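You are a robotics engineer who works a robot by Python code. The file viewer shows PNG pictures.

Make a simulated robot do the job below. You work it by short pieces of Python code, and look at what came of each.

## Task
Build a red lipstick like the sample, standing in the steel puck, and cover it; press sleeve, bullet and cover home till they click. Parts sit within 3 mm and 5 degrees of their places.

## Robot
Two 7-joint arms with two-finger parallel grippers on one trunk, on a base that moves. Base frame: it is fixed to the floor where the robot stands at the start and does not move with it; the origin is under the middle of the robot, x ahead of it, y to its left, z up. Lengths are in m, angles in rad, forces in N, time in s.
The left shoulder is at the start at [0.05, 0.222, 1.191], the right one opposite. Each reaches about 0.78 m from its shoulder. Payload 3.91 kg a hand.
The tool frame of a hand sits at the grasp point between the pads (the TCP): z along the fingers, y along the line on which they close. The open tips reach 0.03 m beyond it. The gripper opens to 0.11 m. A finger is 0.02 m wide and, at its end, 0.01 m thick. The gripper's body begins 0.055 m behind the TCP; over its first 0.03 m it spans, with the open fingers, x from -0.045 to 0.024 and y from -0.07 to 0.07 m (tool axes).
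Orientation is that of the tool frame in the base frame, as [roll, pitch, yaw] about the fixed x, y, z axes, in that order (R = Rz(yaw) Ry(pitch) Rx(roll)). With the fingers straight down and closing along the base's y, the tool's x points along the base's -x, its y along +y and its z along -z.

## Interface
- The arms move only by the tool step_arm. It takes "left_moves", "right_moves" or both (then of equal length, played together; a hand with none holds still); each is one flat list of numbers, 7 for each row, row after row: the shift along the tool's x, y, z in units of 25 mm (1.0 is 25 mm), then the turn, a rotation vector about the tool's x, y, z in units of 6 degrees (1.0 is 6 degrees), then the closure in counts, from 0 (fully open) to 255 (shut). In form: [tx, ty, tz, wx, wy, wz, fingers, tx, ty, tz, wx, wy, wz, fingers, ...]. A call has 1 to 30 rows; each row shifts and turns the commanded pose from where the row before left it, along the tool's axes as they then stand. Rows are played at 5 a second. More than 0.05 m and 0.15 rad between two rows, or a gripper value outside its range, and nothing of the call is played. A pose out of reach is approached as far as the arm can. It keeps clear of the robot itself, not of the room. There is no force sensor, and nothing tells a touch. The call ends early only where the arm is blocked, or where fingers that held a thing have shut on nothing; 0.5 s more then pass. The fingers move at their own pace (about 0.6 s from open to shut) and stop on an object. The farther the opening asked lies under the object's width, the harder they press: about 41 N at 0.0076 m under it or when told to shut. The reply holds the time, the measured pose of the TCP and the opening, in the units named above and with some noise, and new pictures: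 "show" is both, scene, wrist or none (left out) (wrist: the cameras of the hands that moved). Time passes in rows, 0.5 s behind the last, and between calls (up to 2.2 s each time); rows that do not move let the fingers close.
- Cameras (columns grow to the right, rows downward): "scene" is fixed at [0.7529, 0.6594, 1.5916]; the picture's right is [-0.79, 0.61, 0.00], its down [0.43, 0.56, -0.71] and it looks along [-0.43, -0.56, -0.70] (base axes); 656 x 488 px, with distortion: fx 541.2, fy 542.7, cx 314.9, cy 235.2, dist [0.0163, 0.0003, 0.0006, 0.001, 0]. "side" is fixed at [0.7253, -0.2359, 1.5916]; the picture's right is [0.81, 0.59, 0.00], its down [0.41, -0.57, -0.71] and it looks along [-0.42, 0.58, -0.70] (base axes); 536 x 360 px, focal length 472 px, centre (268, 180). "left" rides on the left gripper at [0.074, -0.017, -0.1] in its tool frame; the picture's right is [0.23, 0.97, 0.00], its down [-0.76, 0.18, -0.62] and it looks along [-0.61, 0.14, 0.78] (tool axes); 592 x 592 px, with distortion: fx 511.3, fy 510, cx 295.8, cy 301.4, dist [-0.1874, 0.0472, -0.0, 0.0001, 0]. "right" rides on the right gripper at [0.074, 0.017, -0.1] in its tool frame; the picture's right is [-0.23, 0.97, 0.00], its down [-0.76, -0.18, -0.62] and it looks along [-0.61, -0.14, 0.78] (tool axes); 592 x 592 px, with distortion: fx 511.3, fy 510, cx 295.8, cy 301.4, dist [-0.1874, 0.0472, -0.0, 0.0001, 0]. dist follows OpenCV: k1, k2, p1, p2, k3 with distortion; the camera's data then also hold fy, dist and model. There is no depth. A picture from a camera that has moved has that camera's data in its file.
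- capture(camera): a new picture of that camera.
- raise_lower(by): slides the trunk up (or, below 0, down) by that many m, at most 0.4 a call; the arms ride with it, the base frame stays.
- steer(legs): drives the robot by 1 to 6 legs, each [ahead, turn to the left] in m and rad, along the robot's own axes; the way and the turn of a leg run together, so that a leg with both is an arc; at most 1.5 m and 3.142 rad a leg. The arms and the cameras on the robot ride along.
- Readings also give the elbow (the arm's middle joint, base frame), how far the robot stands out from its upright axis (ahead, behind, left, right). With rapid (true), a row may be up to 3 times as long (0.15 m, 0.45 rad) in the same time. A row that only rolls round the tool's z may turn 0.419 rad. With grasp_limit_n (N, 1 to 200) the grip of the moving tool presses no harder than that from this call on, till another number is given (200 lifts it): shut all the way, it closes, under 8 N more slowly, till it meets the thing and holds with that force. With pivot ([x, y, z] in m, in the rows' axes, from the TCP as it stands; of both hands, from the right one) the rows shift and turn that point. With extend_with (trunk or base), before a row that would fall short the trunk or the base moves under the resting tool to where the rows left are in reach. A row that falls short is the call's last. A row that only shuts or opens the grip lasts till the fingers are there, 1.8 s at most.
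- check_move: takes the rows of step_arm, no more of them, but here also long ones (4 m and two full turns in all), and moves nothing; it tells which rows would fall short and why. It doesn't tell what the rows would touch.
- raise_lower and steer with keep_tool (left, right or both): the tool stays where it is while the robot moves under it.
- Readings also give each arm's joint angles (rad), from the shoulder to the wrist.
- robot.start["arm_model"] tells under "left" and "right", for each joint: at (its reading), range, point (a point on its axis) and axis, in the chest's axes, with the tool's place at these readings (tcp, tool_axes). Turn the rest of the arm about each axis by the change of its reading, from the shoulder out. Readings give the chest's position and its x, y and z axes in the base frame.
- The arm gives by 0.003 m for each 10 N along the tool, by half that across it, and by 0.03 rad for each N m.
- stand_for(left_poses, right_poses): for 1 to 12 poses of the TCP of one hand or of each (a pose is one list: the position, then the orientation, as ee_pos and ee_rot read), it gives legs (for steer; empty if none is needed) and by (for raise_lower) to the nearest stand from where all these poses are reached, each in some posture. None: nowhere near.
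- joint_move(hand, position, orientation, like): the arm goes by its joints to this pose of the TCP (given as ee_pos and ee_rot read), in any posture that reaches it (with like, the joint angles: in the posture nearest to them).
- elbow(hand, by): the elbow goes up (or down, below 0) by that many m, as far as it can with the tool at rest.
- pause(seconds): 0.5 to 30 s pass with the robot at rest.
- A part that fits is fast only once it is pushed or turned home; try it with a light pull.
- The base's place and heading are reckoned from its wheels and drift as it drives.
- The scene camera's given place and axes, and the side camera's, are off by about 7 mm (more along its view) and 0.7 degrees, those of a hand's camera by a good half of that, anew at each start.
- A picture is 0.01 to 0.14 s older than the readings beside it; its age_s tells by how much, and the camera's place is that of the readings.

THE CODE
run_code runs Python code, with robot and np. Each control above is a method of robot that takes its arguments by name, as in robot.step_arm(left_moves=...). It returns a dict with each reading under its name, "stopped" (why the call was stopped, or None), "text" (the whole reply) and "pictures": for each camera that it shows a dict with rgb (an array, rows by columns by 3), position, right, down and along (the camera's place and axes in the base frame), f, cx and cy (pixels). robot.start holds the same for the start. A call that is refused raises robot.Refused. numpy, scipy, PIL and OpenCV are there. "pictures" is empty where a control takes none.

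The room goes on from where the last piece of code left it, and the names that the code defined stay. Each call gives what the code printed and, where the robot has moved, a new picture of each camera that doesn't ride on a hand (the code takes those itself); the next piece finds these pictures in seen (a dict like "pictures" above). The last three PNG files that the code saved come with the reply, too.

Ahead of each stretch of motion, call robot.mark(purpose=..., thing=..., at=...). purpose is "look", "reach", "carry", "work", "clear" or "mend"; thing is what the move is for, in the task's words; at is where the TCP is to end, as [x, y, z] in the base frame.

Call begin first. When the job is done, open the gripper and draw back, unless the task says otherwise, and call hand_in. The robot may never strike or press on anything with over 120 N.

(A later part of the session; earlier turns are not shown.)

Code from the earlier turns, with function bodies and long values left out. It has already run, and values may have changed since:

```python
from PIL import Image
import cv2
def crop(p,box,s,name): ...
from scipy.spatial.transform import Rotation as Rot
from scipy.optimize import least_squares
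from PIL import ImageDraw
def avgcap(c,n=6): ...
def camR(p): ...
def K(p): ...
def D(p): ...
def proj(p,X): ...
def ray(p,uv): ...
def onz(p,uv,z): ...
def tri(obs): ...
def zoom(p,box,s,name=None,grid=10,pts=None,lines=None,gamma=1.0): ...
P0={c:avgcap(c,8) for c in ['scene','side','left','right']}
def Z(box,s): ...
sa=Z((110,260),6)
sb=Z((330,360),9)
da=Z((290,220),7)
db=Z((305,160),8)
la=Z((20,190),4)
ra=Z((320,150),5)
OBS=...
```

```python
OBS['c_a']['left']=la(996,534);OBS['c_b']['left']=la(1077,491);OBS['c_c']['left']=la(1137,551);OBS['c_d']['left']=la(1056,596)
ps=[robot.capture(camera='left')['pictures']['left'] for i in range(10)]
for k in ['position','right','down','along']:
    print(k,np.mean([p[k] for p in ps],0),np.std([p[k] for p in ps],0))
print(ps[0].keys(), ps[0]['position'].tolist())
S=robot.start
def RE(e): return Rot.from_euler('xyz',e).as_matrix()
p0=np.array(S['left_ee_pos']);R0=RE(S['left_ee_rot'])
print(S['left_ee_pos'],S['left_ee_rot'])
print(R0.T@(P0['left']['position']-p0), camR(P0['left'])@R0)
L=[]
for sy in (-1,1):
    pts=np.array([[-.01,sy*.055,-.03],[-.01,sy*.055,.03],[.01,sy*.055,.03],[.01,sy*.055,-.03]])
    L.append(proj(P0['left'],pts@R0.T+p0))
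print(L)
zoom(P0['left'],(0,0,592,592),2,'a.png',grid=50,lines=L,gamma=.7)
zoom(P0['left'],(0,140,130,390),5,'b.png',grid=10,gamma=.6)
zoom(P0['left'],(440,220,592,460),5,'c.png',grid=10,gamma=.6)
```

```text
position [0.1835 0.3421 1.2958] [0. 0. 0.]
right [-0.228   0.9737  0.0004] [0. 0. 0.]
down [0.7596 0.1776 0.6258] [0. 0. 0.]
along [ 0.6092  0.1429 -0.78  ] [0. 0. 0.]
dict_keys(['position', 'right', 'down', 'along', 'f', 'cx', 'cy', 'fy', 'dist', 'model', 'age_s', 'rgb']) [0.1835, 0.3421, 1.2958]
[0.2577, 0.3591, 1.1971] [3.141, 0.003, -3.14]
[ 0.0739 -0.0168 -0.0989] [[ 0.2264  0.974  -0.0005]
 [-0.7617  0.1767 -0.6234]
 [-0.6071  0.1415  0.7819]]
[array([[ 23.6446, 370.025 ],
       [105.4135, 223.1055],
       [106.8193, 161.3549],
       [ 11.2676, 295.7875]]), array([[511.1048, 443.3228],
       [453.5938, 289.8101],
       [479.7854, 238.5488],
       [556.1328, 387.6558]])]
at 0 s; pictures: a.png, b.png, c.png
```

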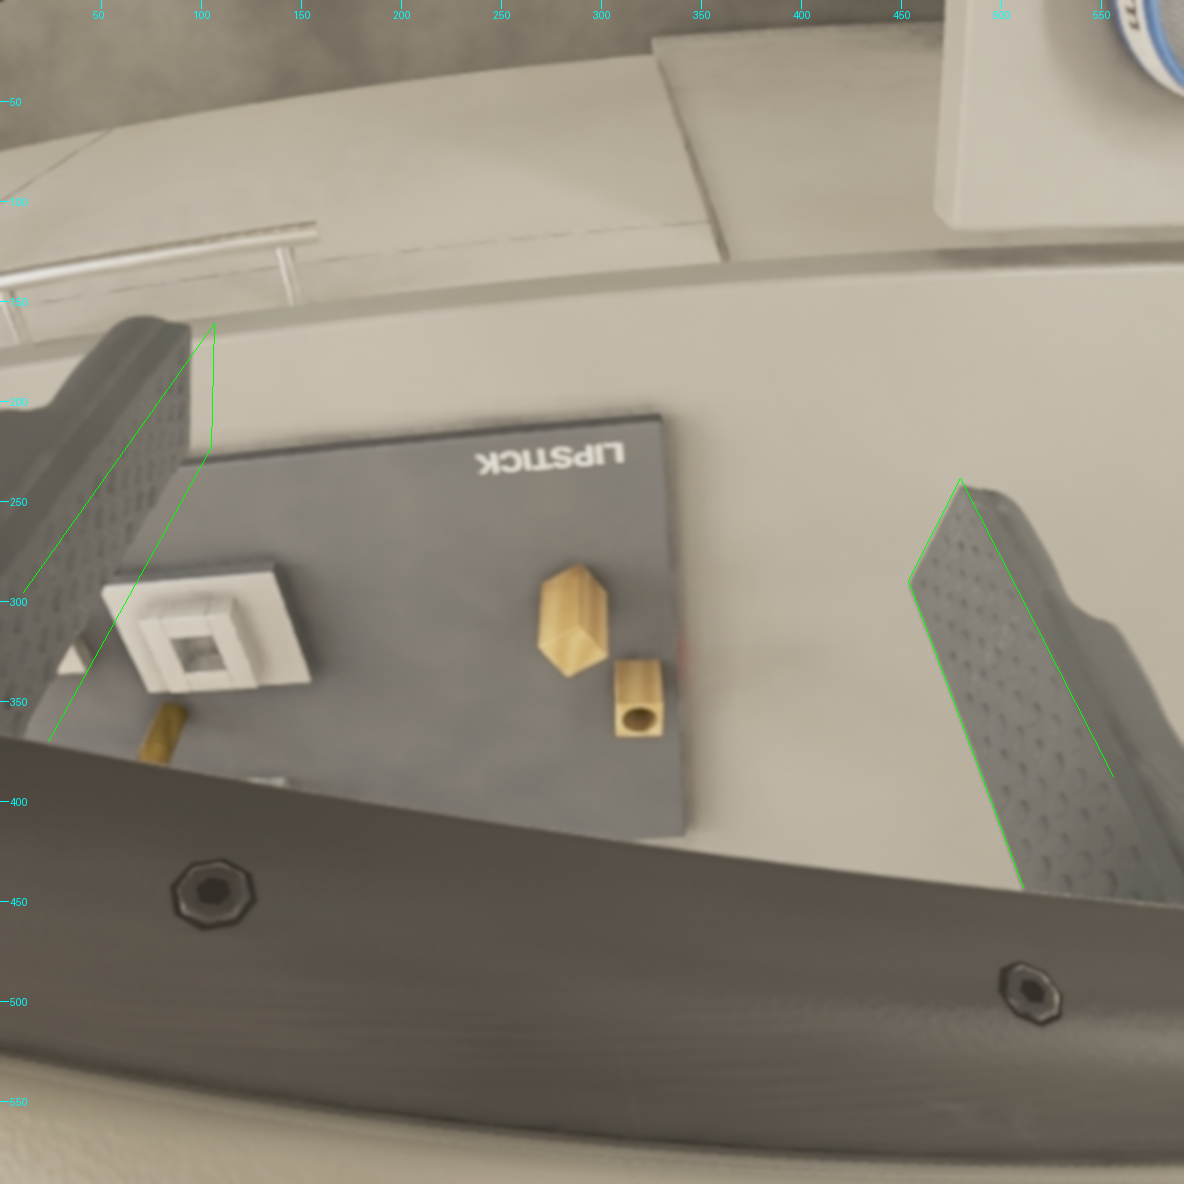

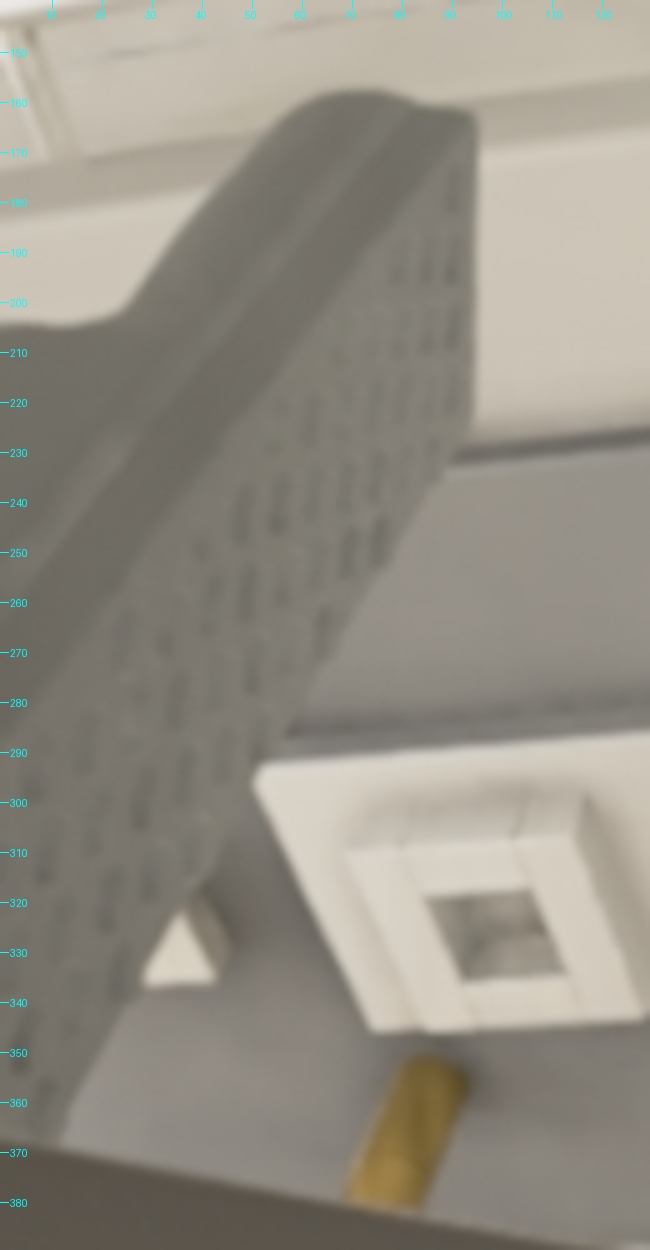

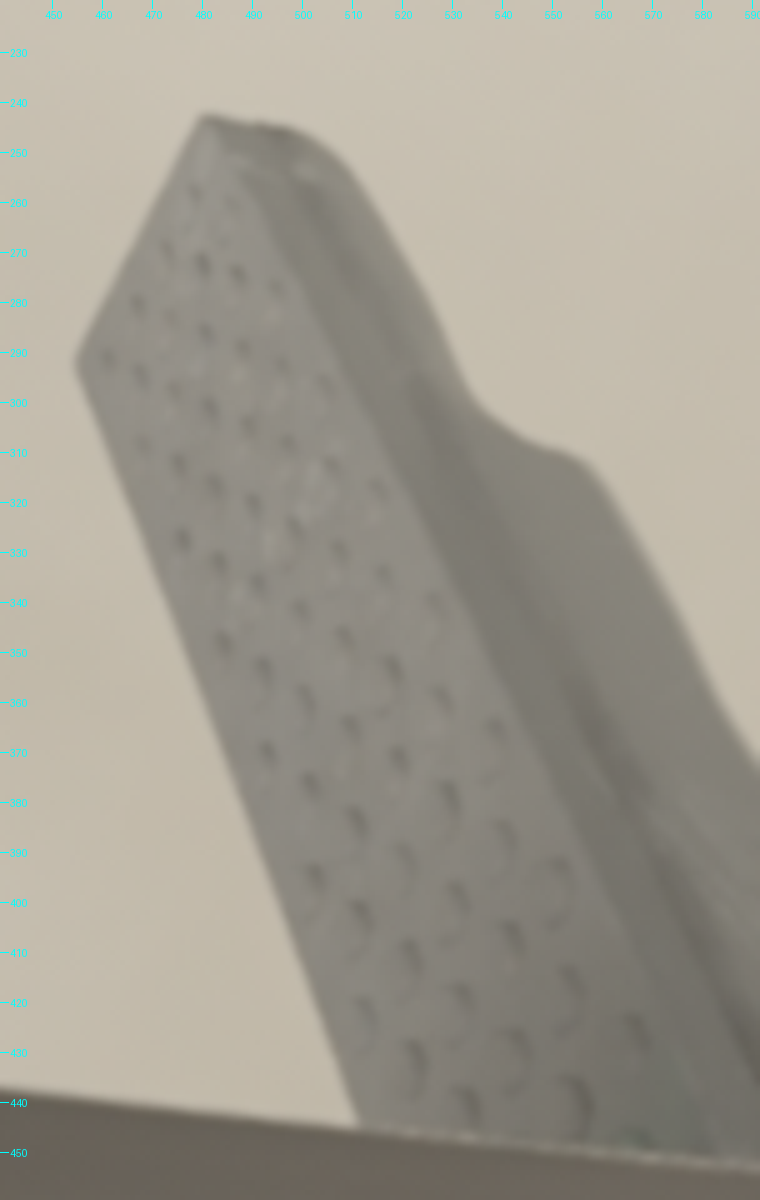

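```python
MT={'left':np.array([.074,-.017,-.1]),'right':np.array([.074,.017,-.1])}
def lookR(t):
    a=-t/np.linalg.norm(t); return a
# nominal mount rotations (rows: right, down, along in tool axes)
MR={}
for h in ('left','right'):
    MR[h]=camR(P0[h])@RE(S[h+'_ee_rot'])
print(MR)
Mm=np.diag([-1,1,1])@MR['right']@np.diag([1,-1,1])
Mavg=Rot.from_matrix([MR['left'],Mm]).mean().as_matrix()
MR={'left':Mavg,'right':np.diag([-1,1,1])@Mavg@np.diag([1,-1,1])}
print(Mavg)
def tcp_from(p,h='left'):
    R=camR(p).T@MR[h]; return p['position']-R@MT[h],R
def adj(p,d):
    q=dict(p); R=camR(p); q['position']=p['position']+R.T@d[:3]
    R2=Rot.from_rotvec(d[3:6]).as_matrix()@R
    q['right'],q['down'],q['along']=R2; return q
FING={'left':[((.01,-.055,.03),(95,162)),((-.01,-.055,.03),(94,224.5)),((.01,.055,.03),(479.7,241.5)),((-.01,.055,.03),(453.9,291.5))],
      'right':[((.01,.055,.03),ra(846,40)),((-.01,.055,.03),ra(850,335)),((.01,-.055,.03),(115,238)),((-.01,-.055,.03),(140,286))]}
cams=['scene','side','left','right'];names=list(OBS)
def res(x):
    d={c:x[6*i:6*i+6] for i,c in enumerate(cams)}; Q={c:adj(P0[c],d[c]) for c in cams}
    X=dict(zip(names,x[24:].reshape(-1,3)));r=[]
    for k in names:
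        for c,uv in OBS[k].items(): r+=list((proj(Q[c],X[k])[0]-uv)/.4)
    for c in cams:
        s=1 if c in('scene','side') else .55
        r+=list(d[c][:3]/(.005*s))+list(d[c][3:]/(.008*s))
    for h in FING:
        p,R=tcp_from(P0[h],h)
        for t,uv in FING[h]: r+=list((proj(Q[h],p+R@np.array(t))[0]-uv)/1.5)
    for g in (['pl_mm','pl_mp','pl_pp','pl_pm'],['h_mm','h_mp','h_pp','h_pm'],['m_mp','m_pp','bb_mm','bb_pm'],['r_mm','r_pm','r_mp','r_pp'],['sp_mp','sp_pp','sp_pm','sp_mm']):
        z=np.array([X[k][2] for k in g]); r+=list((z-z.mean())/.0002)
    return np.array(r)
x0=np.r_[np.zeros(24),np.ravel([tri([(P0[c],uv) for c,uv in OBS[k].items()])[0] for k in names])]
sol=least_squares(res,x0,loss='soft_l1',x_scale=.001)
CD={c:sol.x[6*i:6*i+6] for i,c in enumerate(cams)};print(CD)
X=dict(zip(names,sol.x[24:].reshape(-1,3)))
for k in names: print(k,X[k],[np.round(proj(adj(P0[c],CD[c]),X[k])[0]-uv,1) for c,uv in OBS[k].items()])
def sq(ks):
    A=np.array([X[k] for k in ks]);e=np.roll(A,-1,0)-A
    print(ks[0],A.mean(0),np.linalg.norm(e,axis=1),np.degrees(np.arctan2(e[:,1],e[:,0]))%90)
for pre in ['pl','h','b','r','sc','sp']: sq([pre+'_'+s for s in('mm','mp','pp','pm')])
sq(['c_a','c_b','c_c','c_d'])
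```

```text
{'left': array([[ 0.2264,  0.974 , -0.0005],
       [-0.7617,  0.1767, -0.6234],
       [-0.6071,  0.1415,  0.7819]]), 'right': array([[-0.2288,  0.9735, -0.0014],
       [-0.7611, -0.1798, -0.6232],
       [-0.6069, -0.1415,  0.7821]])}
[[ 0.2276  0.9738  0.0005]
 [-0.7614  0.1783 -0.6233]
 [-0.607   0.1415  0.782 ]]
{'scene': array([-0.0022, -0.0052, -0.0018,  0.0002,  0.0043,  0.002 ]), 'side': array([ 0.0029, -0.002 , -0.    , -0.003 , -0.0013, -0.0032]), 'left': array([ 0.0017, -0.0017,  0.0053, -0.0001, -0.0006,  0.    ]), 'right': array([-0.0007,  0.0011,  0.0014, -0.005 ,  0.0028, -0.0002])}
pl_mm [0.5215 0.1777 0.9161] [array([ 0. , -0.2]), array([ 0.2, -0.3]), array([-0.1,  0.1])]
pl_mp [0.4926 0.2634 0.9162] [array([ 0.2, -0. ]), array([-0.1,  0.2]), array([0. , 0.1])]
pl_pp [0.5592 0.2858 0.9162] [array([-0.,  0.]), array([-0.3,  0.4]), array([0.2, 0. ])]
pl_pm [0.5887 0.1997 0.9162] [array([-0.3,  0.3]), array([-0. , -0.2]), array([-0.1, -0.3])]
h_mm [0.5331 0.2176 0.9305] [array([-0.2,  0.4]), array([-0.2, -0.4]), array([-0.1, -0.1])]
h_mp [0.5258 0.2386 0.9305] [array([-0.1,  0. ]), array([ 0.2, -0.4]), array([-0.1, -0.1])]
h_pp [0.5478 0.2461 0.9305] [array([-0.1, -0.1]), array([ 0.2, -0.1]), array([ 0. , -0.1])]
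h_pm [0.5553 0.225  0.9305] [array([-0. ,  0.2]), array([-0.1, -0.1]), array([-0.1, -0. ])]
b_mm [0.5174 0.434  0.9389] [array([-0.1, -0.1]), array([-0.4,  0.5]), array([0.3, 0.2])]
b_mp [0.5117 0.4557 0.9382] [array([-0.1, -0.1]), array([ 0.2, -0.1]), array([ 0.1, -0.1])]
b_pp [0.5331 0.4614 0.9389] [array([0.1, 0.1]), array([ 0.2, -0.2]), array([-0.2, -0.1])]
b_pm [0.5386 0.4396 0.9395] [array([-0.1, -0. ]), array([-0.6,  0.4]), array([0.3, 0.2])]
bb_mm [0.5184 0.4341 0.9057] [array([0.6, 0.2]), array([ 0. , -0.3])]
bb_pm [0.5389 0.4402 0.9056] [array([-0.3,  0.2]), array([-0.4, -0.4])]
c_a [0.4776 0.3884 0.9532] [array([ 0.4, -0.2]), array([1.7, 0.3]), array([-0.1, -0. ])]
c_b [0.4615 0.4033 0.9531] [array([-0.2, -0.3]), array([0.1, 0.2]), array([ 0.3, -0. ])]
c_c [0.4762 0.4198 0.9524] [array([0.2, 0.2]), array([-0.1, -0.1]), array([-0.2,  0. ])]
c_d [0.4926 0.4052 0.9536] [array([0.3, 0.1]), array([-0.1,  0.2]), array([-0.1,  0.1])]
m_mp [0.382  0.4207 0.9056] [array([ 0.2, -0.1]), array([ 0.1, -0.1]), array([-0.1,  0.1])]
m_pp [0.6465 0.5094 0.9056] [array([ 0.1, -0.3]), array([-0.1, -0. ])]
r_mm [0.5894 0.0316 0.917 ] [array([-0.1,  0. ]), array([ 0. , -0.1])]
r_pm [0.6231 0.0431 0.917 ] [array([-0., -0.]), array([0., 0.])]
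r_mp [0.5473 0.155  0.917 ] [array([0.1, 0.1]), array([-0.1,  0.2])]
r_pp [0.5816 0.1665 0.917 ] [array([-0.1, -0.3]), array([-0.4,  0.1]), array([0.3, 0.2])]
sl_top [0.6102 0.2094 0.9528] [array([-0.1,  0. ]), array([-0.1, -0. ])]
sc_mm [0.6896 0.1908 1.0069] [array([ 0.4, -0.2]), array([0.4, 0.2])]
sc_mp [0.6833 0.2119 1.007 ] [array([-0.,  0.]), array([-0., -0.])]
sc_pp [0.7043 0.2192 1.0079] [array([-0.1,  0.1]), array([-0.1, -0.1])]
sc_pm [0.7111 0.1988 1.0078] [array([ 0.1, -0.1]), array([0.1, 0.1])]
sp_mp [0.648  0.2734 0.9289] [array([ 0.1, -0.3]), array([ 0.4, -0.1])]
sp_pp [0.6952 0.2891 0.929 ] [array([-0.3,  0.1]), array([-0.3, -0.4])]
sp_pm [0.7306 0.1855 0.929 ] [array([0.3, 0.2]), array([0. , 0.4])]
sp_mm [0.6828 0.1695 0.929 ] [array([ 0.1, -0.1]), array([-0.1, -0. ])]
pl_mm [0.5405 0.2316 0.9162] [0.0904 0.0703 0.091  0.0707] [18.623  18.566  18.8991 18.1306]
h_mm [0.5405 0.2319 0.9305] [0.0222 0.0232 0.0224 0.0233] [19.1866 18.8081 19.5133 18.4056]
b_mm [0.5252 0.4477 0.9389] [0.0224 0.0221 0.0225 0.0219] [14.7098 14.9304 14.1499 14.5891]
r_mm [0.5854 0.0991 0.917 ] [0.1304 0.0362 0.1302 0.0356] [18.8474 18.6209 18.6019 18.8269]
sc_mm [0.6971 0.2052 1.0074] [0.0219 0.0222 0.0215 0.023 ] [16.5453 19.3763 18.6248 20.3256]
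sp_mm [0.6892 0.2294 0.929 ] [0.1096 0.0498 0.1095 0.0504] [18.5199 18.4213 18.8322 18.4802]
c_a [0.477  0.4042 0.9531] [0.0219 0.0221 0.022  0.0225] [47.2022 48.3526 48.2568 48.0681]
at 0 s; pictures: none, as the robot has not moved
```

```python
from scipy.interpolate import CubicSpline, PchipInterpolator
def RY(deg): return Rot.from_euler('z',deg,degrees=True).as_matrix()@np.diag([-1.,1,-1])
def cnt(w): return float(np.clip(255*(1-w/.11),0,255))
def rows_from(p,R,poses):
    out=[]
    for (q,Q,g) in poses:
        out+=list(R.T@(q-p)/.025)+list(Rot.from_matrix(R.T@Q).as_rotvec()/np.radians(6))+[g]
        p,R=q,Q
    return [float(v) for v in out]
def bez(ctrl,t):
    c=[np.array(a,float) for a in ctrl]
    while len(c)>1: c=[(1-t)*a+t*b for a,b in zip(c[:-1],c[1:])]
    return c[0]
def path(ctrl,Ra,Rb,g0,g1,n,rs=(0,1)):
    ts=np.linspace(0,1,400);C=np.array([bez(ctrl,t) for t in ts]);s=np.r_[0,np.cumsum(np.linalg.norm(np.diff(C,axis=0),axis=1))]+1e-12*np.arange(400)
    rv=Rot.from_matrix(Ra.T@Rb).as_rotvec();out=[]
    for i in range(1,n+1):
        u=i/n;u=u*u*(3-2*u)
        q=bez(ctrl,np.interp(u*s[-1],s,ts))
        v=np.clip((u-rs[0])/(rs[1]-rs[0]),0,1)
        out.append((q,Ra@Rot.from_rotvec(rv*v).as_matrix(),g0+(g1-g0)*v))
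    return out
def now():
    p=robot.capture(camera='left')['pictures']['left']; return tcp_from(p)
def show(p,R):
    e=Rot.from_matrix(R@np.diag([-1.,1,-1])).as_euler('zyx',degrees=True)
    return f"p={np.round(p,4)} yaw={e[0]:.2f} tilt_y={e[1]:.2f} tilt_x={e[2]:.2f}"
pc,Rc=now();print(show(pc,Rc))
test=[(np.array([.525,.448,1.0]),RY(14.6),150),(np.array([.525,.448,.953]),RY(14.6),150),(np.array([.54,.232,1.0]),RY(18.6),150),(np.array([.54,.232,.96]),RY(18.6),150),
(np.array([.61,.209,.965]),RY(18.6),150),(np.array([.585,.099,.95]),RY(18.6),150),(np.array([.477,.404,.96]),RY(48),150),(np.array([.54,.232,1.08]),RY(18.6),150)]
print(robot.check_move(left_moves=rows_from(pc,Rc,test))['text'])
```

```text
p=[0.2578 0.3593 1.196 ] yaw=0.02 tilt_y=-0.17 tilt_x=0.09
left hand would fall short: row 3, 4, 5, 6, 7 (row 3: joint 1, 2 at its end (1 is at the shoulder); short by 0.023 m and 0.0 rad; another posture of the arm reaches the last pose; with extend_with the robot looks for a place from which the rows are in reach)
at 0 s; pictures: scene, side
```

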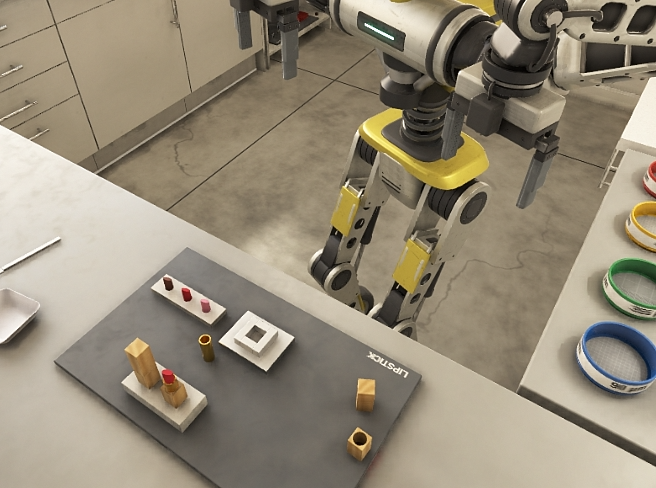

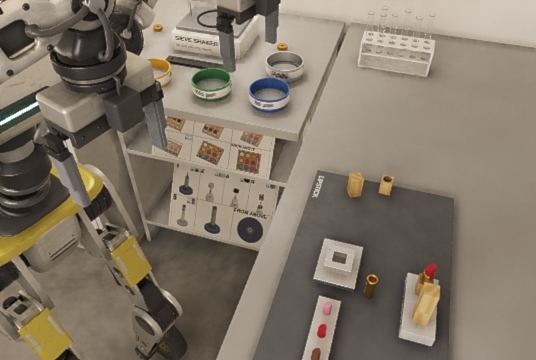

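```python
AM=robot.start['arm_model']
def fk(q,h='left',full=False):
    m=AM[h];R=np.eye(3);t=np.zeros(3);pts=[]
    for i in range(7):
        a=np.array(m['axis'][i]);a/=np.linalg.norm(a);pt=np.array(m['point'][i])
        pts.append(R@pt+t)
        Ri=Rot.from_rotvec(a*(q[i]-m['at'][i])).as_matrix()
        t=R@(pt-Ri@pt)+t;R=R@Ri
    c=np.array([0,0,1.191])
    p=R@np.array(m['tcp'])+t+c;Q=R@np.array(m['tool_axes']).T
    return (p,Q,np.array(pts)+c) if full else (p,Q)
rg=np.array(AM['left']['range'])
def ik(p,R,q0,w=1e-3):
    f=lambda q:np.r_[fk(q)[0]-p,.3*Rot.from_matrix(fk(q)[1].T@R).as_rotvec(),w*(q-q0)]
    s=least_squares(f,np.clip(q0,rg[:,0]+.06,rg[:,1]-.06),bounds=(rg[:,0]+.05,rg[:,1]-.05));return s.x,np.linalg.norm(s.fun[:6])
qs=np.array(S['left_joint angles'])
rng=np.random.default_rng(0);sols=[]
for i in range(40):
    q,e=ik(test[0][0],test[0][1],rng.uniform(rg[:,0],rg[:,1]))
    if e<1e-3: sols.append(q)
sols.sort(key=lambda q:np.linalg.norm(q-qs))
for q in sols: print(np.round(q,2),np.round(fk(q,full=True)[2][3],2),round(np.linalg.norm(q-qs),2))
q=qs
for p,R,g in test:
    q,e=ik(p,R,q);print(p,np.round(q,2),round(e,4),fk(q,full=True)[2][3])
```

```text
[-1.1   2.34  0.6   1.06  2.19 -1.24  0.24] [0.25 0.43 1.27] 2.08
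[ 1.15  0.84 -0.73  1.06  1.06 -1.85  0.27] [0.25 0.44 1.12] 2.29
[ 1.1   0.8  -0.59  1.06  0.95 -1.9   0.24] [0.25 0.43 1.11] 2.32
[ 1.07  0.77 -0.51  1.06  0.88 -1.93  0.22] [0.25 0.42 1.1 ] 2.36
[ 1.05  0.74 -0.44  1.06  0.81 -1.96  0.19] [0.25 0.42 1.09] 2.4
[ 1.05  0.74 -0.44  1.06  0.81 -1.96  0.19] [0.25 0.42 1.09] 2.4
[ 1.05  0.74 -0.44  1.06  0.81 -1.96  0.19] [0.25 0.42 1.09] 2.4
[ 1.45  0.96 -1.36  1.06  1.46 -1.64  0.34] [0.24 0.45 1.17] 2.45
[ 1.62  0.96 -1.67  1.06  1.62 -1.54  0.35] [0.24 0.45 1.2 ] 2.66
[ 1.36 -0.03  1.18  1.06  1.95  1.79  2.46] [0.34 0.23 1.14] 4.9
[ 1.37 -0.04  1.2   1.06  1.93  1.78  2.45] [0.34 0.23 1.14] 4.9
[ 1.53 -0.07  1.49  1.06 -1.49 -1.61 -0.72] [0.35 0.22 1.18] 4.97
[ 1.73 -0.05  1.87  1.06  1.28  1.4   2.44] [0.35 0.23 1.23] 5.02
[1.93 0.06 2.28 1.06 0.84 1.19 2.56] [0.33 0.26 1.28] 5.22
[1.97 0.1  2.37 1.06 0.74 1.15 2.6 ] [0.33 0.26 1.29] 5.28
[ 1.68 -0.06  1.78  1.06 -1.77 -1.45 -0.72] [0.35 0.22 1.22] 5.3
[2.03 0.16 2.51 1.06 0.56 1.1  2.68] [0.32 0.28 1.31] 5.39
[2.03 0.17 2.52 1.06 0.55 1.1  2.68] [0.32 0.28 1.31] 5.4
[2.03 0.17 2.52 1.06 0.55 1.1  2.68] [0.32 0.28 1.31] 5.4
[-1.05  2.41  0.43  1.06 -0.81  1.18 -2.95] [0.26 0.42 1.29] 5.77
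[-1.1   2.34  0.6   1.06 -0.96  1.24 -2.9 ] [0.25 0.43 1.27] 5.88
[ 2.03  0.16  2.51  1.06 -2.58 -1.1  -0.47] [0.32 0.28 1.31] 6.18
[ 1.32  0.93 -1.1   1.06 -1.83  1.72 -2.81] [0.24 0.45 1.15] 6.63
[ 1.08  0.79 -0.55  1.06 -2.23  1.92 -2.91] [0.25 0.43 1.1 ] 6.96
[0.525 0.448 1.   ] [ 1.19  0.87 -0.84  1.06  1.13 -1.82  0.29] 0.0 [0.243  0.4409 1.1284]
[0.525 0.448 0.953] [ 1.1   0.87 -0.84  1.04  1.13 -1.71  0.29] 0.0 [0.2383 0.4392 1.1106]
[0.54  0.232 1.   ] [ 1.18  0.54 -0.88  1.3   1.1  -1.91  0.88] 0.0 [0.2979 0.3626 1.1025]
[0.54  0.232 0.96 ] [ 1.11  0.55 -0.9   1.29  1.07 -1.83  0.87] 0.0 [0.291  0.3631 1.0857]
[0.61  0.209 0.965] [ 1.31  0.28 -0.97  0.73  1.   -1.71  0.66] 0.0 [0.3337 0.2873 1.1256]
[0.585 0.099 0.95 ] [ 1.25  0.12 -0.99  0.84  0.97 -1.72  0.9 ] 0.0 [0.3358 0.2411 1.1076]
[0.477 0.404 0.96 ] [ 0.93  0.99 -0.75  1.44  1.2  -1.78  1.11] 0.0 [0.1993 0.4631 1.0979]
[0.54  0.232 1.08 ] [ 1.44  0.57 -1.05  1.26  1.31 -1.96  0.93] 0.0 [0.3083 0.3694 1.1662]
at 0 s; pictures: none, as the robot has not moved
```

```python
pA=np.array([.522,.447,1.03]);RA=RY(14.6)
qA,e=ik(pA,RA,np.array([1.75,.94,-1.8,1.06,1.7,-1.5,.35]));print(qA,e)
for u in np.linspace(0,1,11):
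    p,R,pts=fk(qs+(qA-qs)*u,full=True);print(show(p,R),pts[3])
q=qA
for p,R,g in test:
    q,e=ik(p,R,q);print(p,np.round(q,2),round(e,4),fk(q,full=True)[2][3])
```

```text
[ 1.7642  0.963  -1.8092  1.0748  1.705  -1.5542  0.3525] 2.639111943588062e-07
p=[0.2579 0.3581 1.1963] yaw=0.06 tilt_y=-0.18 tilt_x=-0.06 [0.001  0.48   1.3329]
p=[0.279  0.3871 1.1855] yaw=5.36 tilt_y=-3.57 tilt_x=-7.73 [0.0015 0.4966 1.2976]
p=[0.3015 0.4118 1.1659] yaw=9.34 tilt_y=-5.98 tilt_x=-14.21 [0.0107 0.5089 1.2636]
p=[0.3265 0.4293 1.1396] yaw=12.23 tilt_y=-7.18 tilt_x=-19.35 [0.0278 0.5167 1.233 ]
p=[0.354  0.4383 1.1096] yaw=14.24 tilt_y=-7.15 tilt_x=-22.89 [0.0518 0.52   1.2079]
p=[0.3831 0.4397 1.0794] yaw=15.52 tilt_y=-6.08 tilt_x=-24.57 [0.0809 0.5189 1.1897]
p=[0.4126 0.4361 1.0521] yaw=16.14 tilt_y=-4.30 tilt_x=-24.15 [0.1132 0.5135 1.1795]
p=[0.4415 0.4312 1.0306] yaw=16.16 tilt_y=-2.29 tilt_x=-21.46 [0.1467 0.5041 1.1779]
p=[0.4694 0.4293 1.0176] yaw=15.68 tilt_y=-0.60 tilt_x=-16.45 [0.1792 0.491  1.1849]
p=[0.4963 0.4339 1.0162] yaw=15.00 tilt_y=0.28 tilt_x=-9.23 [0.2087 0.4747 1.1999]
p=[0.522 0.447 1.03 ] yaw=14.60 tilt_y=-0.00 tilt_x=-0.00 [0.2334 0.4554 1.2221]
[0.525 0.448 1.   ] [ 1.7   0.95 -1.82  1.06  1.71 -1.49  0.34] 0.0 [0.2371 0.4537 1.211 ]
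[0.525 0.448 0.953] [ 1.61  0.94 -1.83  1.04  1.71 -1.39  0.34] 0.0 [0.2407 0.4516 1.1933]
[0.54  0.232 1.   ] [ 1.71  0.65 -1.81  1.3   1.72 -1.45  0.96] 0.0 [0.2977 0.3858 1.221 ]
[0.54  0.232 0.96 ] [ 1.64  0.64 -1.83  1.29  1.69 -1.38  0.96] 0.0 [0.3004 0.3839 1.2035]
[0.61  0.209 0.965] [ 1.58  0.33 -1.79  0.73  1.74 -1.44  0.71] 0.0 [0.3381 0.2996 1.1902]
[0.585 0.099 0.95 ] [ 1.57  0.18 -1.8   0.84  1.72 -1.4   0.97] 0.0 [0.3465 0.255  1.1858]
[0.477 0.404 0.96 ] [ 1.67  1.1  -1.85  1.44  1.64 -1.39  1.17] 0.0 [0.2026 0.4784 1.2004]
[0.54  0.232 1.08 ] [ 1.82  0.63 -1.73  1.26  1.77 -1.62  0.94] 0.0 [0.2944 0.3825 1.2506]
at 0 s; pictures: none, as the robot has not moved
```

```python
pA=np.array([.522,.447,1.05])
qA,e=ik(pA,RA,qA)
robot.mark(purpose='reach',thing='lipstick base',at=[.525,.448,.954])
r=robot.joint_move(hand='left',position=pA.tolist(),orientation=Rot.from_matrix(RA).as_euler('xyz').tolist(),like=qA.tolist())
print(r['text'])
P1={c:avgcap(c,5) for c in ['left','scene','side']}
print(show(*tcp_from(P1['left'])));print(show(*now()))
zoom(P1['left'],(0,0,592,480),2,'a.png',grid=50)
```

```text
time: 3.4
left_ee_pos: [0.5237, 0.4462, 1.0506]
left_ee_rot: [-3.138, 0.0, -2.883]
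left_width: 0.1098
left_joint angles: [1.744, 0.96, -1.696, 1.056, 1.651, -1.632, 0.353]
left_elbow: [0.2364, 0.455, 1.2217]
right_ee_pos: [0.3414, -0.0033, 1.2365]
right_ee_rot: [-3.141, 0.0, 3.141]
right_width: 0.1101
right_joint angles: [2.183, 0.26, -1.492, 1.616, 2.182, -1.758, 1.442]
right_elbow: [0.288, -0.2797, 1.358]
trunk travel left (down, up): [-0.433, 0.049]
robot x, y, heading: [0.0003, 0.003, -0.005]
stands out: [0.57, 0.293, 0.518, 0.335]
chest position: [0.0003, 0.0001, 1.1917]
chest axes: [[1.0, 0.0, 0.0], [0.0, 1.0, 0.0], [0.0, 0.0, 1.0]]
p=[0.5231 0.4477 1.0498] yaw=14.69 tilt_y=0.04 tilt_x=-0.12
p=[0.5231 0.4477 1.0498] yaw=14.69 tilt_y=0.04 tilt_x=-0.12
at 3 s; pictures: scene, side, a.png
```

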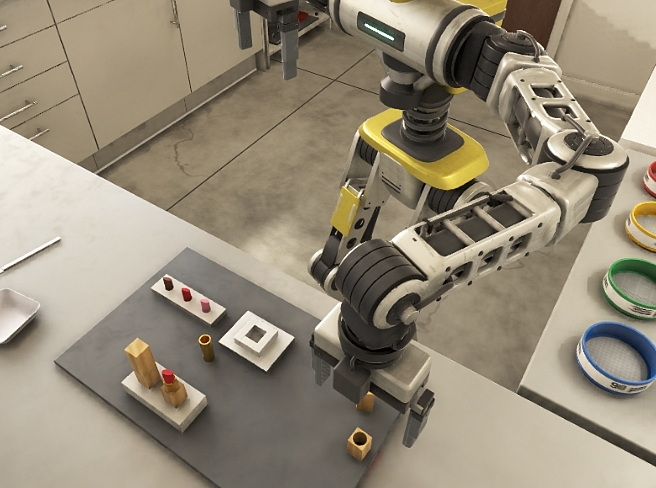

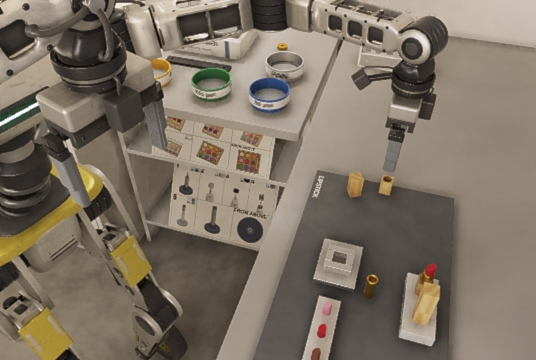

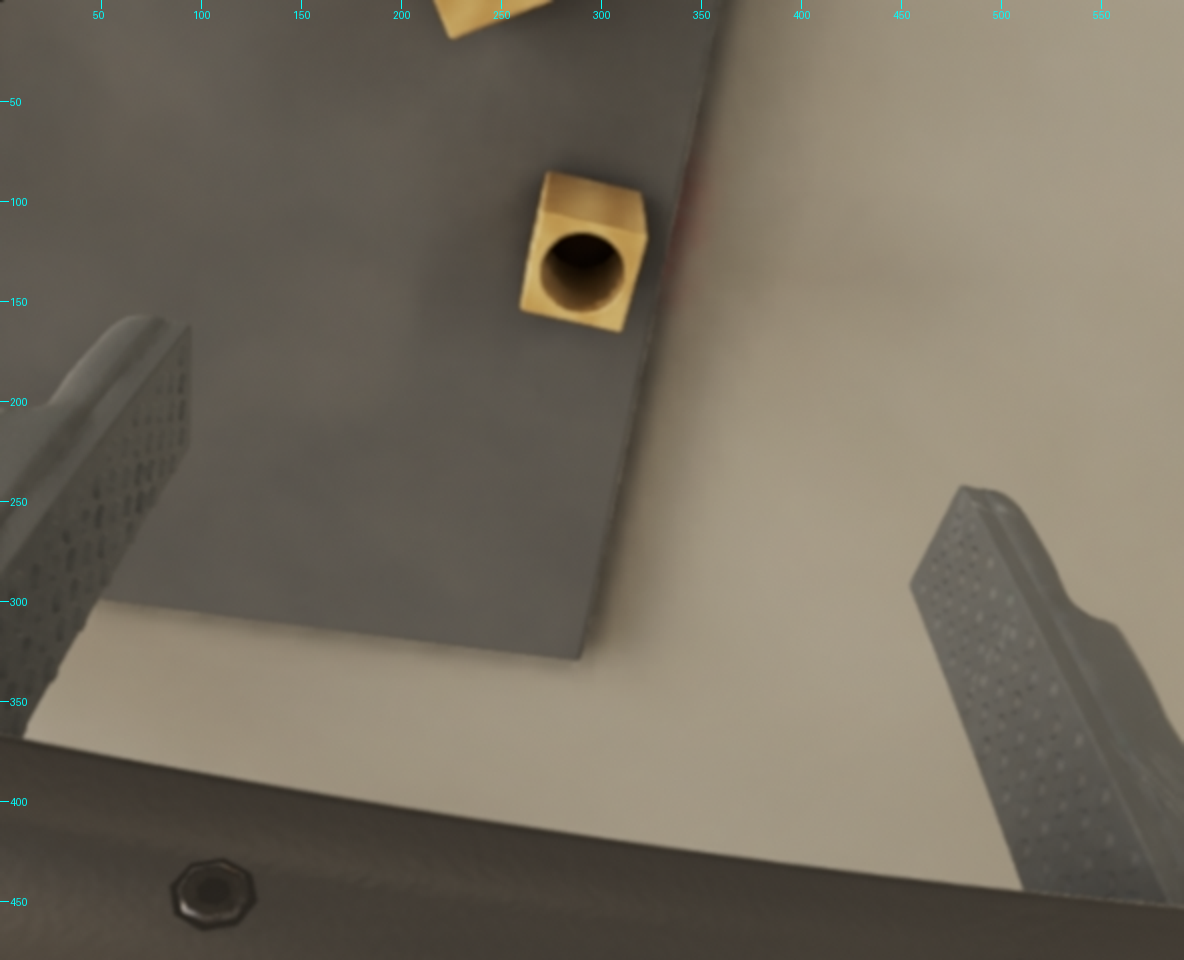

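```python
from scipy.ndimage import map_coordinates, gaussian_filter1d
def fproj(q,X):
    Xc=(X-q['position'])@np.array([q['right'],q['down'],q['along']]).T
    x=Xc[:,0]/Xc[:,2];y=Xc[:,1]/Xc[:,2];k1,k2,p1,p2,k3=D(q);r2=x*x+y*y;f=1+k1*r2+k2*r2*r2
    return np.c_[q['f']*(x*f+2*p1*x*y+p2*(r2+2*x*x))+q['cx'],q.get('fy',q['f'])*(y*f+p1*(r2+2*y*y)+2*p2*x*y)+q['cy']]
def Rz(a): c,s=np.cos(a),np.sin(a);return np.array([[c,-s,0],[s,c,0],[0,0,1.]])
V={};PRI={}
def par(n,v,s=None,m=None):
    V[n]=np.atleast_1d(np.array(v,float))
    PRI[n]=(V[n].copy() if m is None else np.array(m,float)*np.ones_like(V[n]),np.ones_like(V[n])*(.02 if s is None else np.array(s)))
for c in cams:
    s=1 if c in('scene','side') else .55
    par('cam_'+c,CD[c],np.array([.004,.004,.007,.008,.008,.008])*s,0)
rad=np.radians
par('mat',[.9056]);par('w',[.022],.0005);par('hb',[.0333]);par('hc',[.0475]);par('rh',[.009])
par('base0',[.5252,.4477,rad(14.6)],[.02,.02,.2]);par('cover0',[.477,.4042,rad(48)],[.02,.02,.2]);par('puck',[.5405,.2318,rad(18.6)],[.02,.02,.2])
par('plate',[.07,.09,.0106]);par('pocket',[.023,.025]);par('fing',[.01,.03,0.],[.0005,.002,.0005])
par('matc',[.6465,.5094,.28,.47])
# shapes: box -> (centre of top, R, sx, sy, h); cyl -> (centre of top, R, r, h)
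SH={}
SH['base0']=lambda V,v:('box',np.r_[V['base0'][:2],V['mat'][0]+V['hb'][0]],Rz(V['base0'][2]),V['w'][0],V['w'][0],V['hb'][0])
SH['hole0']=lambda V,v:('cyl',np.r_[V['base0'][:2],V['mat'][0]+V['hb'][0]],np.eye(3),V['rh'][0],.02)
SH['cover0']=lambda V,v:('box',np.r_[V['cover0'][:2],V['mat'][0]+V['hc'][0]],Rz(V['cover0'][2]),V['w'][0],V['w'][0],V['hc'][0])
SH['plate']=lambda V,v:('box',np.r_[V['puck'][:2],V['mat'][0]+V['plate'][2]],Rz(V['puck'][2]),*V['plate'])
SH['pocket']=lambda V,v:('box',np.r_[V['puck'][:2],V['mat'][0]+V['pocket'][1]],Rz(V['puck'][2]),V['pocket'][0],V['pocket'][0],.014)
SH['matb']=lambda V,v:('box',np.r_[V['matc'][:2],V['mat'][0]]-Rz(V['puck'][2])@np.r_[V['matc'][2:]/2,0],Rz(V['puck'][2]),V['matc'][2],V['matc'][3],.004)
FL=np.diag([-1.,1,-1])
def _fing(V,v):
    p,R=v['T'];f=V['fing'];return ('box',p+R@np.array([0,0,f[1]-.05]),R@FL,2*f[0],v['width']+f[2],.05)
SH['gap']=_fing
CN={'mm':(-1,-1),'mp':(-1,1),'pp':(1,1),'pm':(1,-1)}
ED={'-x':('mm','mp'),'+y':('mp','pp'),'+x':('pm','pp'),'-y':('mm','pm')}
def curve(sh,e,t,cp):
    if sh[0]=='box':
        _,c,R,sx,sy,h=sh
        C=lambda k,z:np.array([CN[k][0]*sx/2,CN[k][1]*sy/2,z])
        if e[0]=='v': a,b=C(e[1:],0),C(e[1:],-h)
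        else:
            z=0 if e[0]=='t' else -h; a,b=C(ED[e[1:]][0],z),C(ED[e[1:]][1],z)
        return c+(a+np.outer(t,b-a))@R.T
    _,c,R,r_,h=sh[:5]; sl=sh[5] if len(sh)>5 else 0
    if e in 'tb':
        a=2*np.pi*t; x=r_*np.cos(a)
        return c+np.c_[x,r_*np.sin(a),sl*x if e=='t' else -h+0*x]@R.T
    l=R.T@(cp-c);a=np.arctan2(l[1],l[0])+(1 if e=='s+' else -1)*np.arccos(min(1,r_/np.hypot(l[0],l[1])))
    z0=sl*r_*np.cos(a)
    return c+np.c_[r_*np.cos(a)+0*t,r_*np.sin(a)+0*t,z0+(-h-z0)*t]@R.T
VW={}
def view(n,cam,p,edges,width=.11,T=None,sig=.3):
    v=dict(cam=cam,p=p,edges=edges,width=width,n=n,sig=sig,M=[])
    v['T0']=tcp_from(p,cam) if cam in('left','right') else T
    v['T']=v['T0']
    if cam in('left','right'): par('dv_'+n,np.zeros(6),[1e-4]*3+[3e-4]*3)
    VW[n]=v
def camof(V,v):
    d=V['cam_'+v['cam']]
    if 'dv_'+v['n'] in V:
        q=adj(v['p'],V['dv_'+v['n']]); v['T']=tcp_from(q,v['cam']); return adj(q,d)
    return adj(v['p'],d)
def EE(sh,s,a=.12,b=.88): return [(sh,e,a,b) for e in s.split()]
def measure(v,rng_=3,step=2.5,thr=3):
    q=camof(V,v);img=np.asarray(v['p']['rgb'],float);H,W=img.shape[:2];v['M']=[]
    for sh,e,a,b in v['edges']:
        s=SH[sh](V,v);u=fproj(q,curve(s,e,np.linspace(a,b,20),q['position']));Lp=np.linalg.norm(np.diff(u,axis=0),axis=1).sum()
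        t=np.linspace(a,b,int(np.clip(Lp/step,3,30)));u=fproj(q,curve(s,e,t,q['position']));tg=fproj(q,curve(s,e,t+1e-4,q['position']))-u
        tg/=np.linalg.norm(tg,axis=1)[:,None];nn=np.c_[-tg[:,1],tg[:,0]]
        o=np.arange(-rng_-3,rng_+3.01,.1);keep=[];m=[]
        for i in range(len(t)):
            if not(4<u[i,0]<W-5 and 4<u[i,1]<H-5): continue
            pr=0
            for k in(-1,0,1):
                xy=u[i]+np.outer(o,nn[i])+k*tg[i]
                pr=pr+np.array([map_coordinates(img[...,c],[xy[:,1],xy[:,0]],order=1,mode='nearest') for c in range(3)])/3
            g=np.linalg.norm(gaussian_filter1d(pr,7,axis=1,order=1),axis=0)*10
            gg=np.where(abs(o)<=rng_,g,0);j=gg.argmax()
            if g[j]>thr and abs(o[j])<rng_-.15: keep.append(i);m.append(u[i]+o[j]*nn[i])
        if keep: v['M'].append((sh,e,t[keep],np.array(m),nn[keep]))
def vres(V,v,split=False):
    q=camof(V,v);r=[];cache={}
    for sh,e,t,m,nn in v['M']:
        if sh not in cache: cache[sh]=SH[sh](V,v)
        d=((fproj(q,curve(cache[sh],e,t,q['position']))-m)*nn).sum(1)
        r.append(d if split else d/v['sig'])
    return r
def solve(free=None,views=None):
    free=list(V) if free is None else free;vs=[VW[n] for n in (views or VW)]
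    sz=np.cumsum([0]+[len(V[n]) for n in free])
    def f(x):
        W=dict(V);W.update({n:x[sz[i]:sz[i+1]] for i,n in enumerate(free)});r=[]
        for v in vs:
            for (sh,e,*_),d in zip(v['M'],vres(W,v)):
                d=np.sign(d)*np.sqrt(2*(np.sqrt(1+d*d)-1)); r.append(d*np.sqrt(min(1,(6 if e in('t','b') else 2.5)/len(d))))
        r+=[(W[n]-PRI[n][0])/PRI[n][1] for n in free]
        return np.concatenate(r)
    s=least_squares(f,np.concatenate([V[n] for n in free]),x_scale=1e-3,diff_step=None,max_nfev=15,ftol=1e-5)
    sd=np.sqrt(np.diag(np.linalg.inv(s.jac.T@s.jac)))
    global SD
    for i,n in enumerate(free): V[n]=s.x[sz[i]:sz[i+1]].copy();SD[n]=sd[sz[i]:sz[i+1]]
    return s.cost
SD={}
def rep(ns=None):
    for n in ns or [k for k in V if not k.startswith('dv_')]: print(n,V[n],'+-',SD.get(n))
def repv(n):
    v=VW[n];print(n,' '.join(f"{m[0]}.{m[1]}:{np.median(d):+.2f}/{d.std():.2f}" for m,d in zip(v['M'],vres(V,v,True))))
def ov(n,box,s,name=None,extra=[],gamma=.8,pts=True):
    v=VW[n];q=camof(V,v)
    L=[fproj(q,curve(SH[sh](V,v),e,np.linspace(a,b,30),q['position'])) for sh,e,a,b in v['edges']+extra]
    return zoom(v['p'],box,s,name,grid=20,lines=L,pts=np.vstack([m[3] for m in v['M']]) if v['M'] and pts else None,gamma=gamma)
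TOP='t-x t+x t-y t+y'
FE=EE('gap','b-y b+y',.15,.85)+EE('gap','vpp',.1,.95)+EE('gap','vpm',.55,.95)
view('scene0','scene',P0['scene'],EE('base0',TOP+' vpm b+x b+y')+[('hole0','t',0,.97)]+EE('cover0',TOP+' vpp')+EE('plate',TOP)+EE('pocket',TOP)+EE('matb','t-x t-y'))
view('side0','side',P0['side'],EE('base0','t-x t+y t+x vmm vpm b-y')+[('hole0','t',0,.97)]+EE('cover0','t+y t+x vmp vpm b-y')+EE('plate',TOP)+EE('pocket',TOP)+EE('matb','t+y',.02,.2)+EE('matb','t+y',.65,.98)+EE('matb','t-x',.3,.95))
view('left0','left',P0['left'],EE('base0','t-x t+x t+y t-y vmm vmp b-x')+[('hole0','t',0,.97)]+EE('cover0','t+x t-y vmm vpp b-x b+y')+EE('plate',TOP)+EE('pocket',TOP)+EE('matb','t-x',.55,.98))
view('left1','left',P1['left'],EE('base0',TOP+' vmm vmp b-x')+[('hole0','t',0,.97)]+EE('cover0','t+x',.05,.7)+EE('cover0','t-y',.75,.95)+FE+EE('matb','t+x',.75,.98))
for n in VW: measure(VW[n],6 if n=='left1' else 2.5)
ov('left1',(0,0,592,480),2,'a.png');ov('scene0',(40,230,440,480),3,'b.png');ov('left0',(20,190,360,430),4,'c.png')
```

```text
at 3 s; pictures: a.png, b.png, c.png
```

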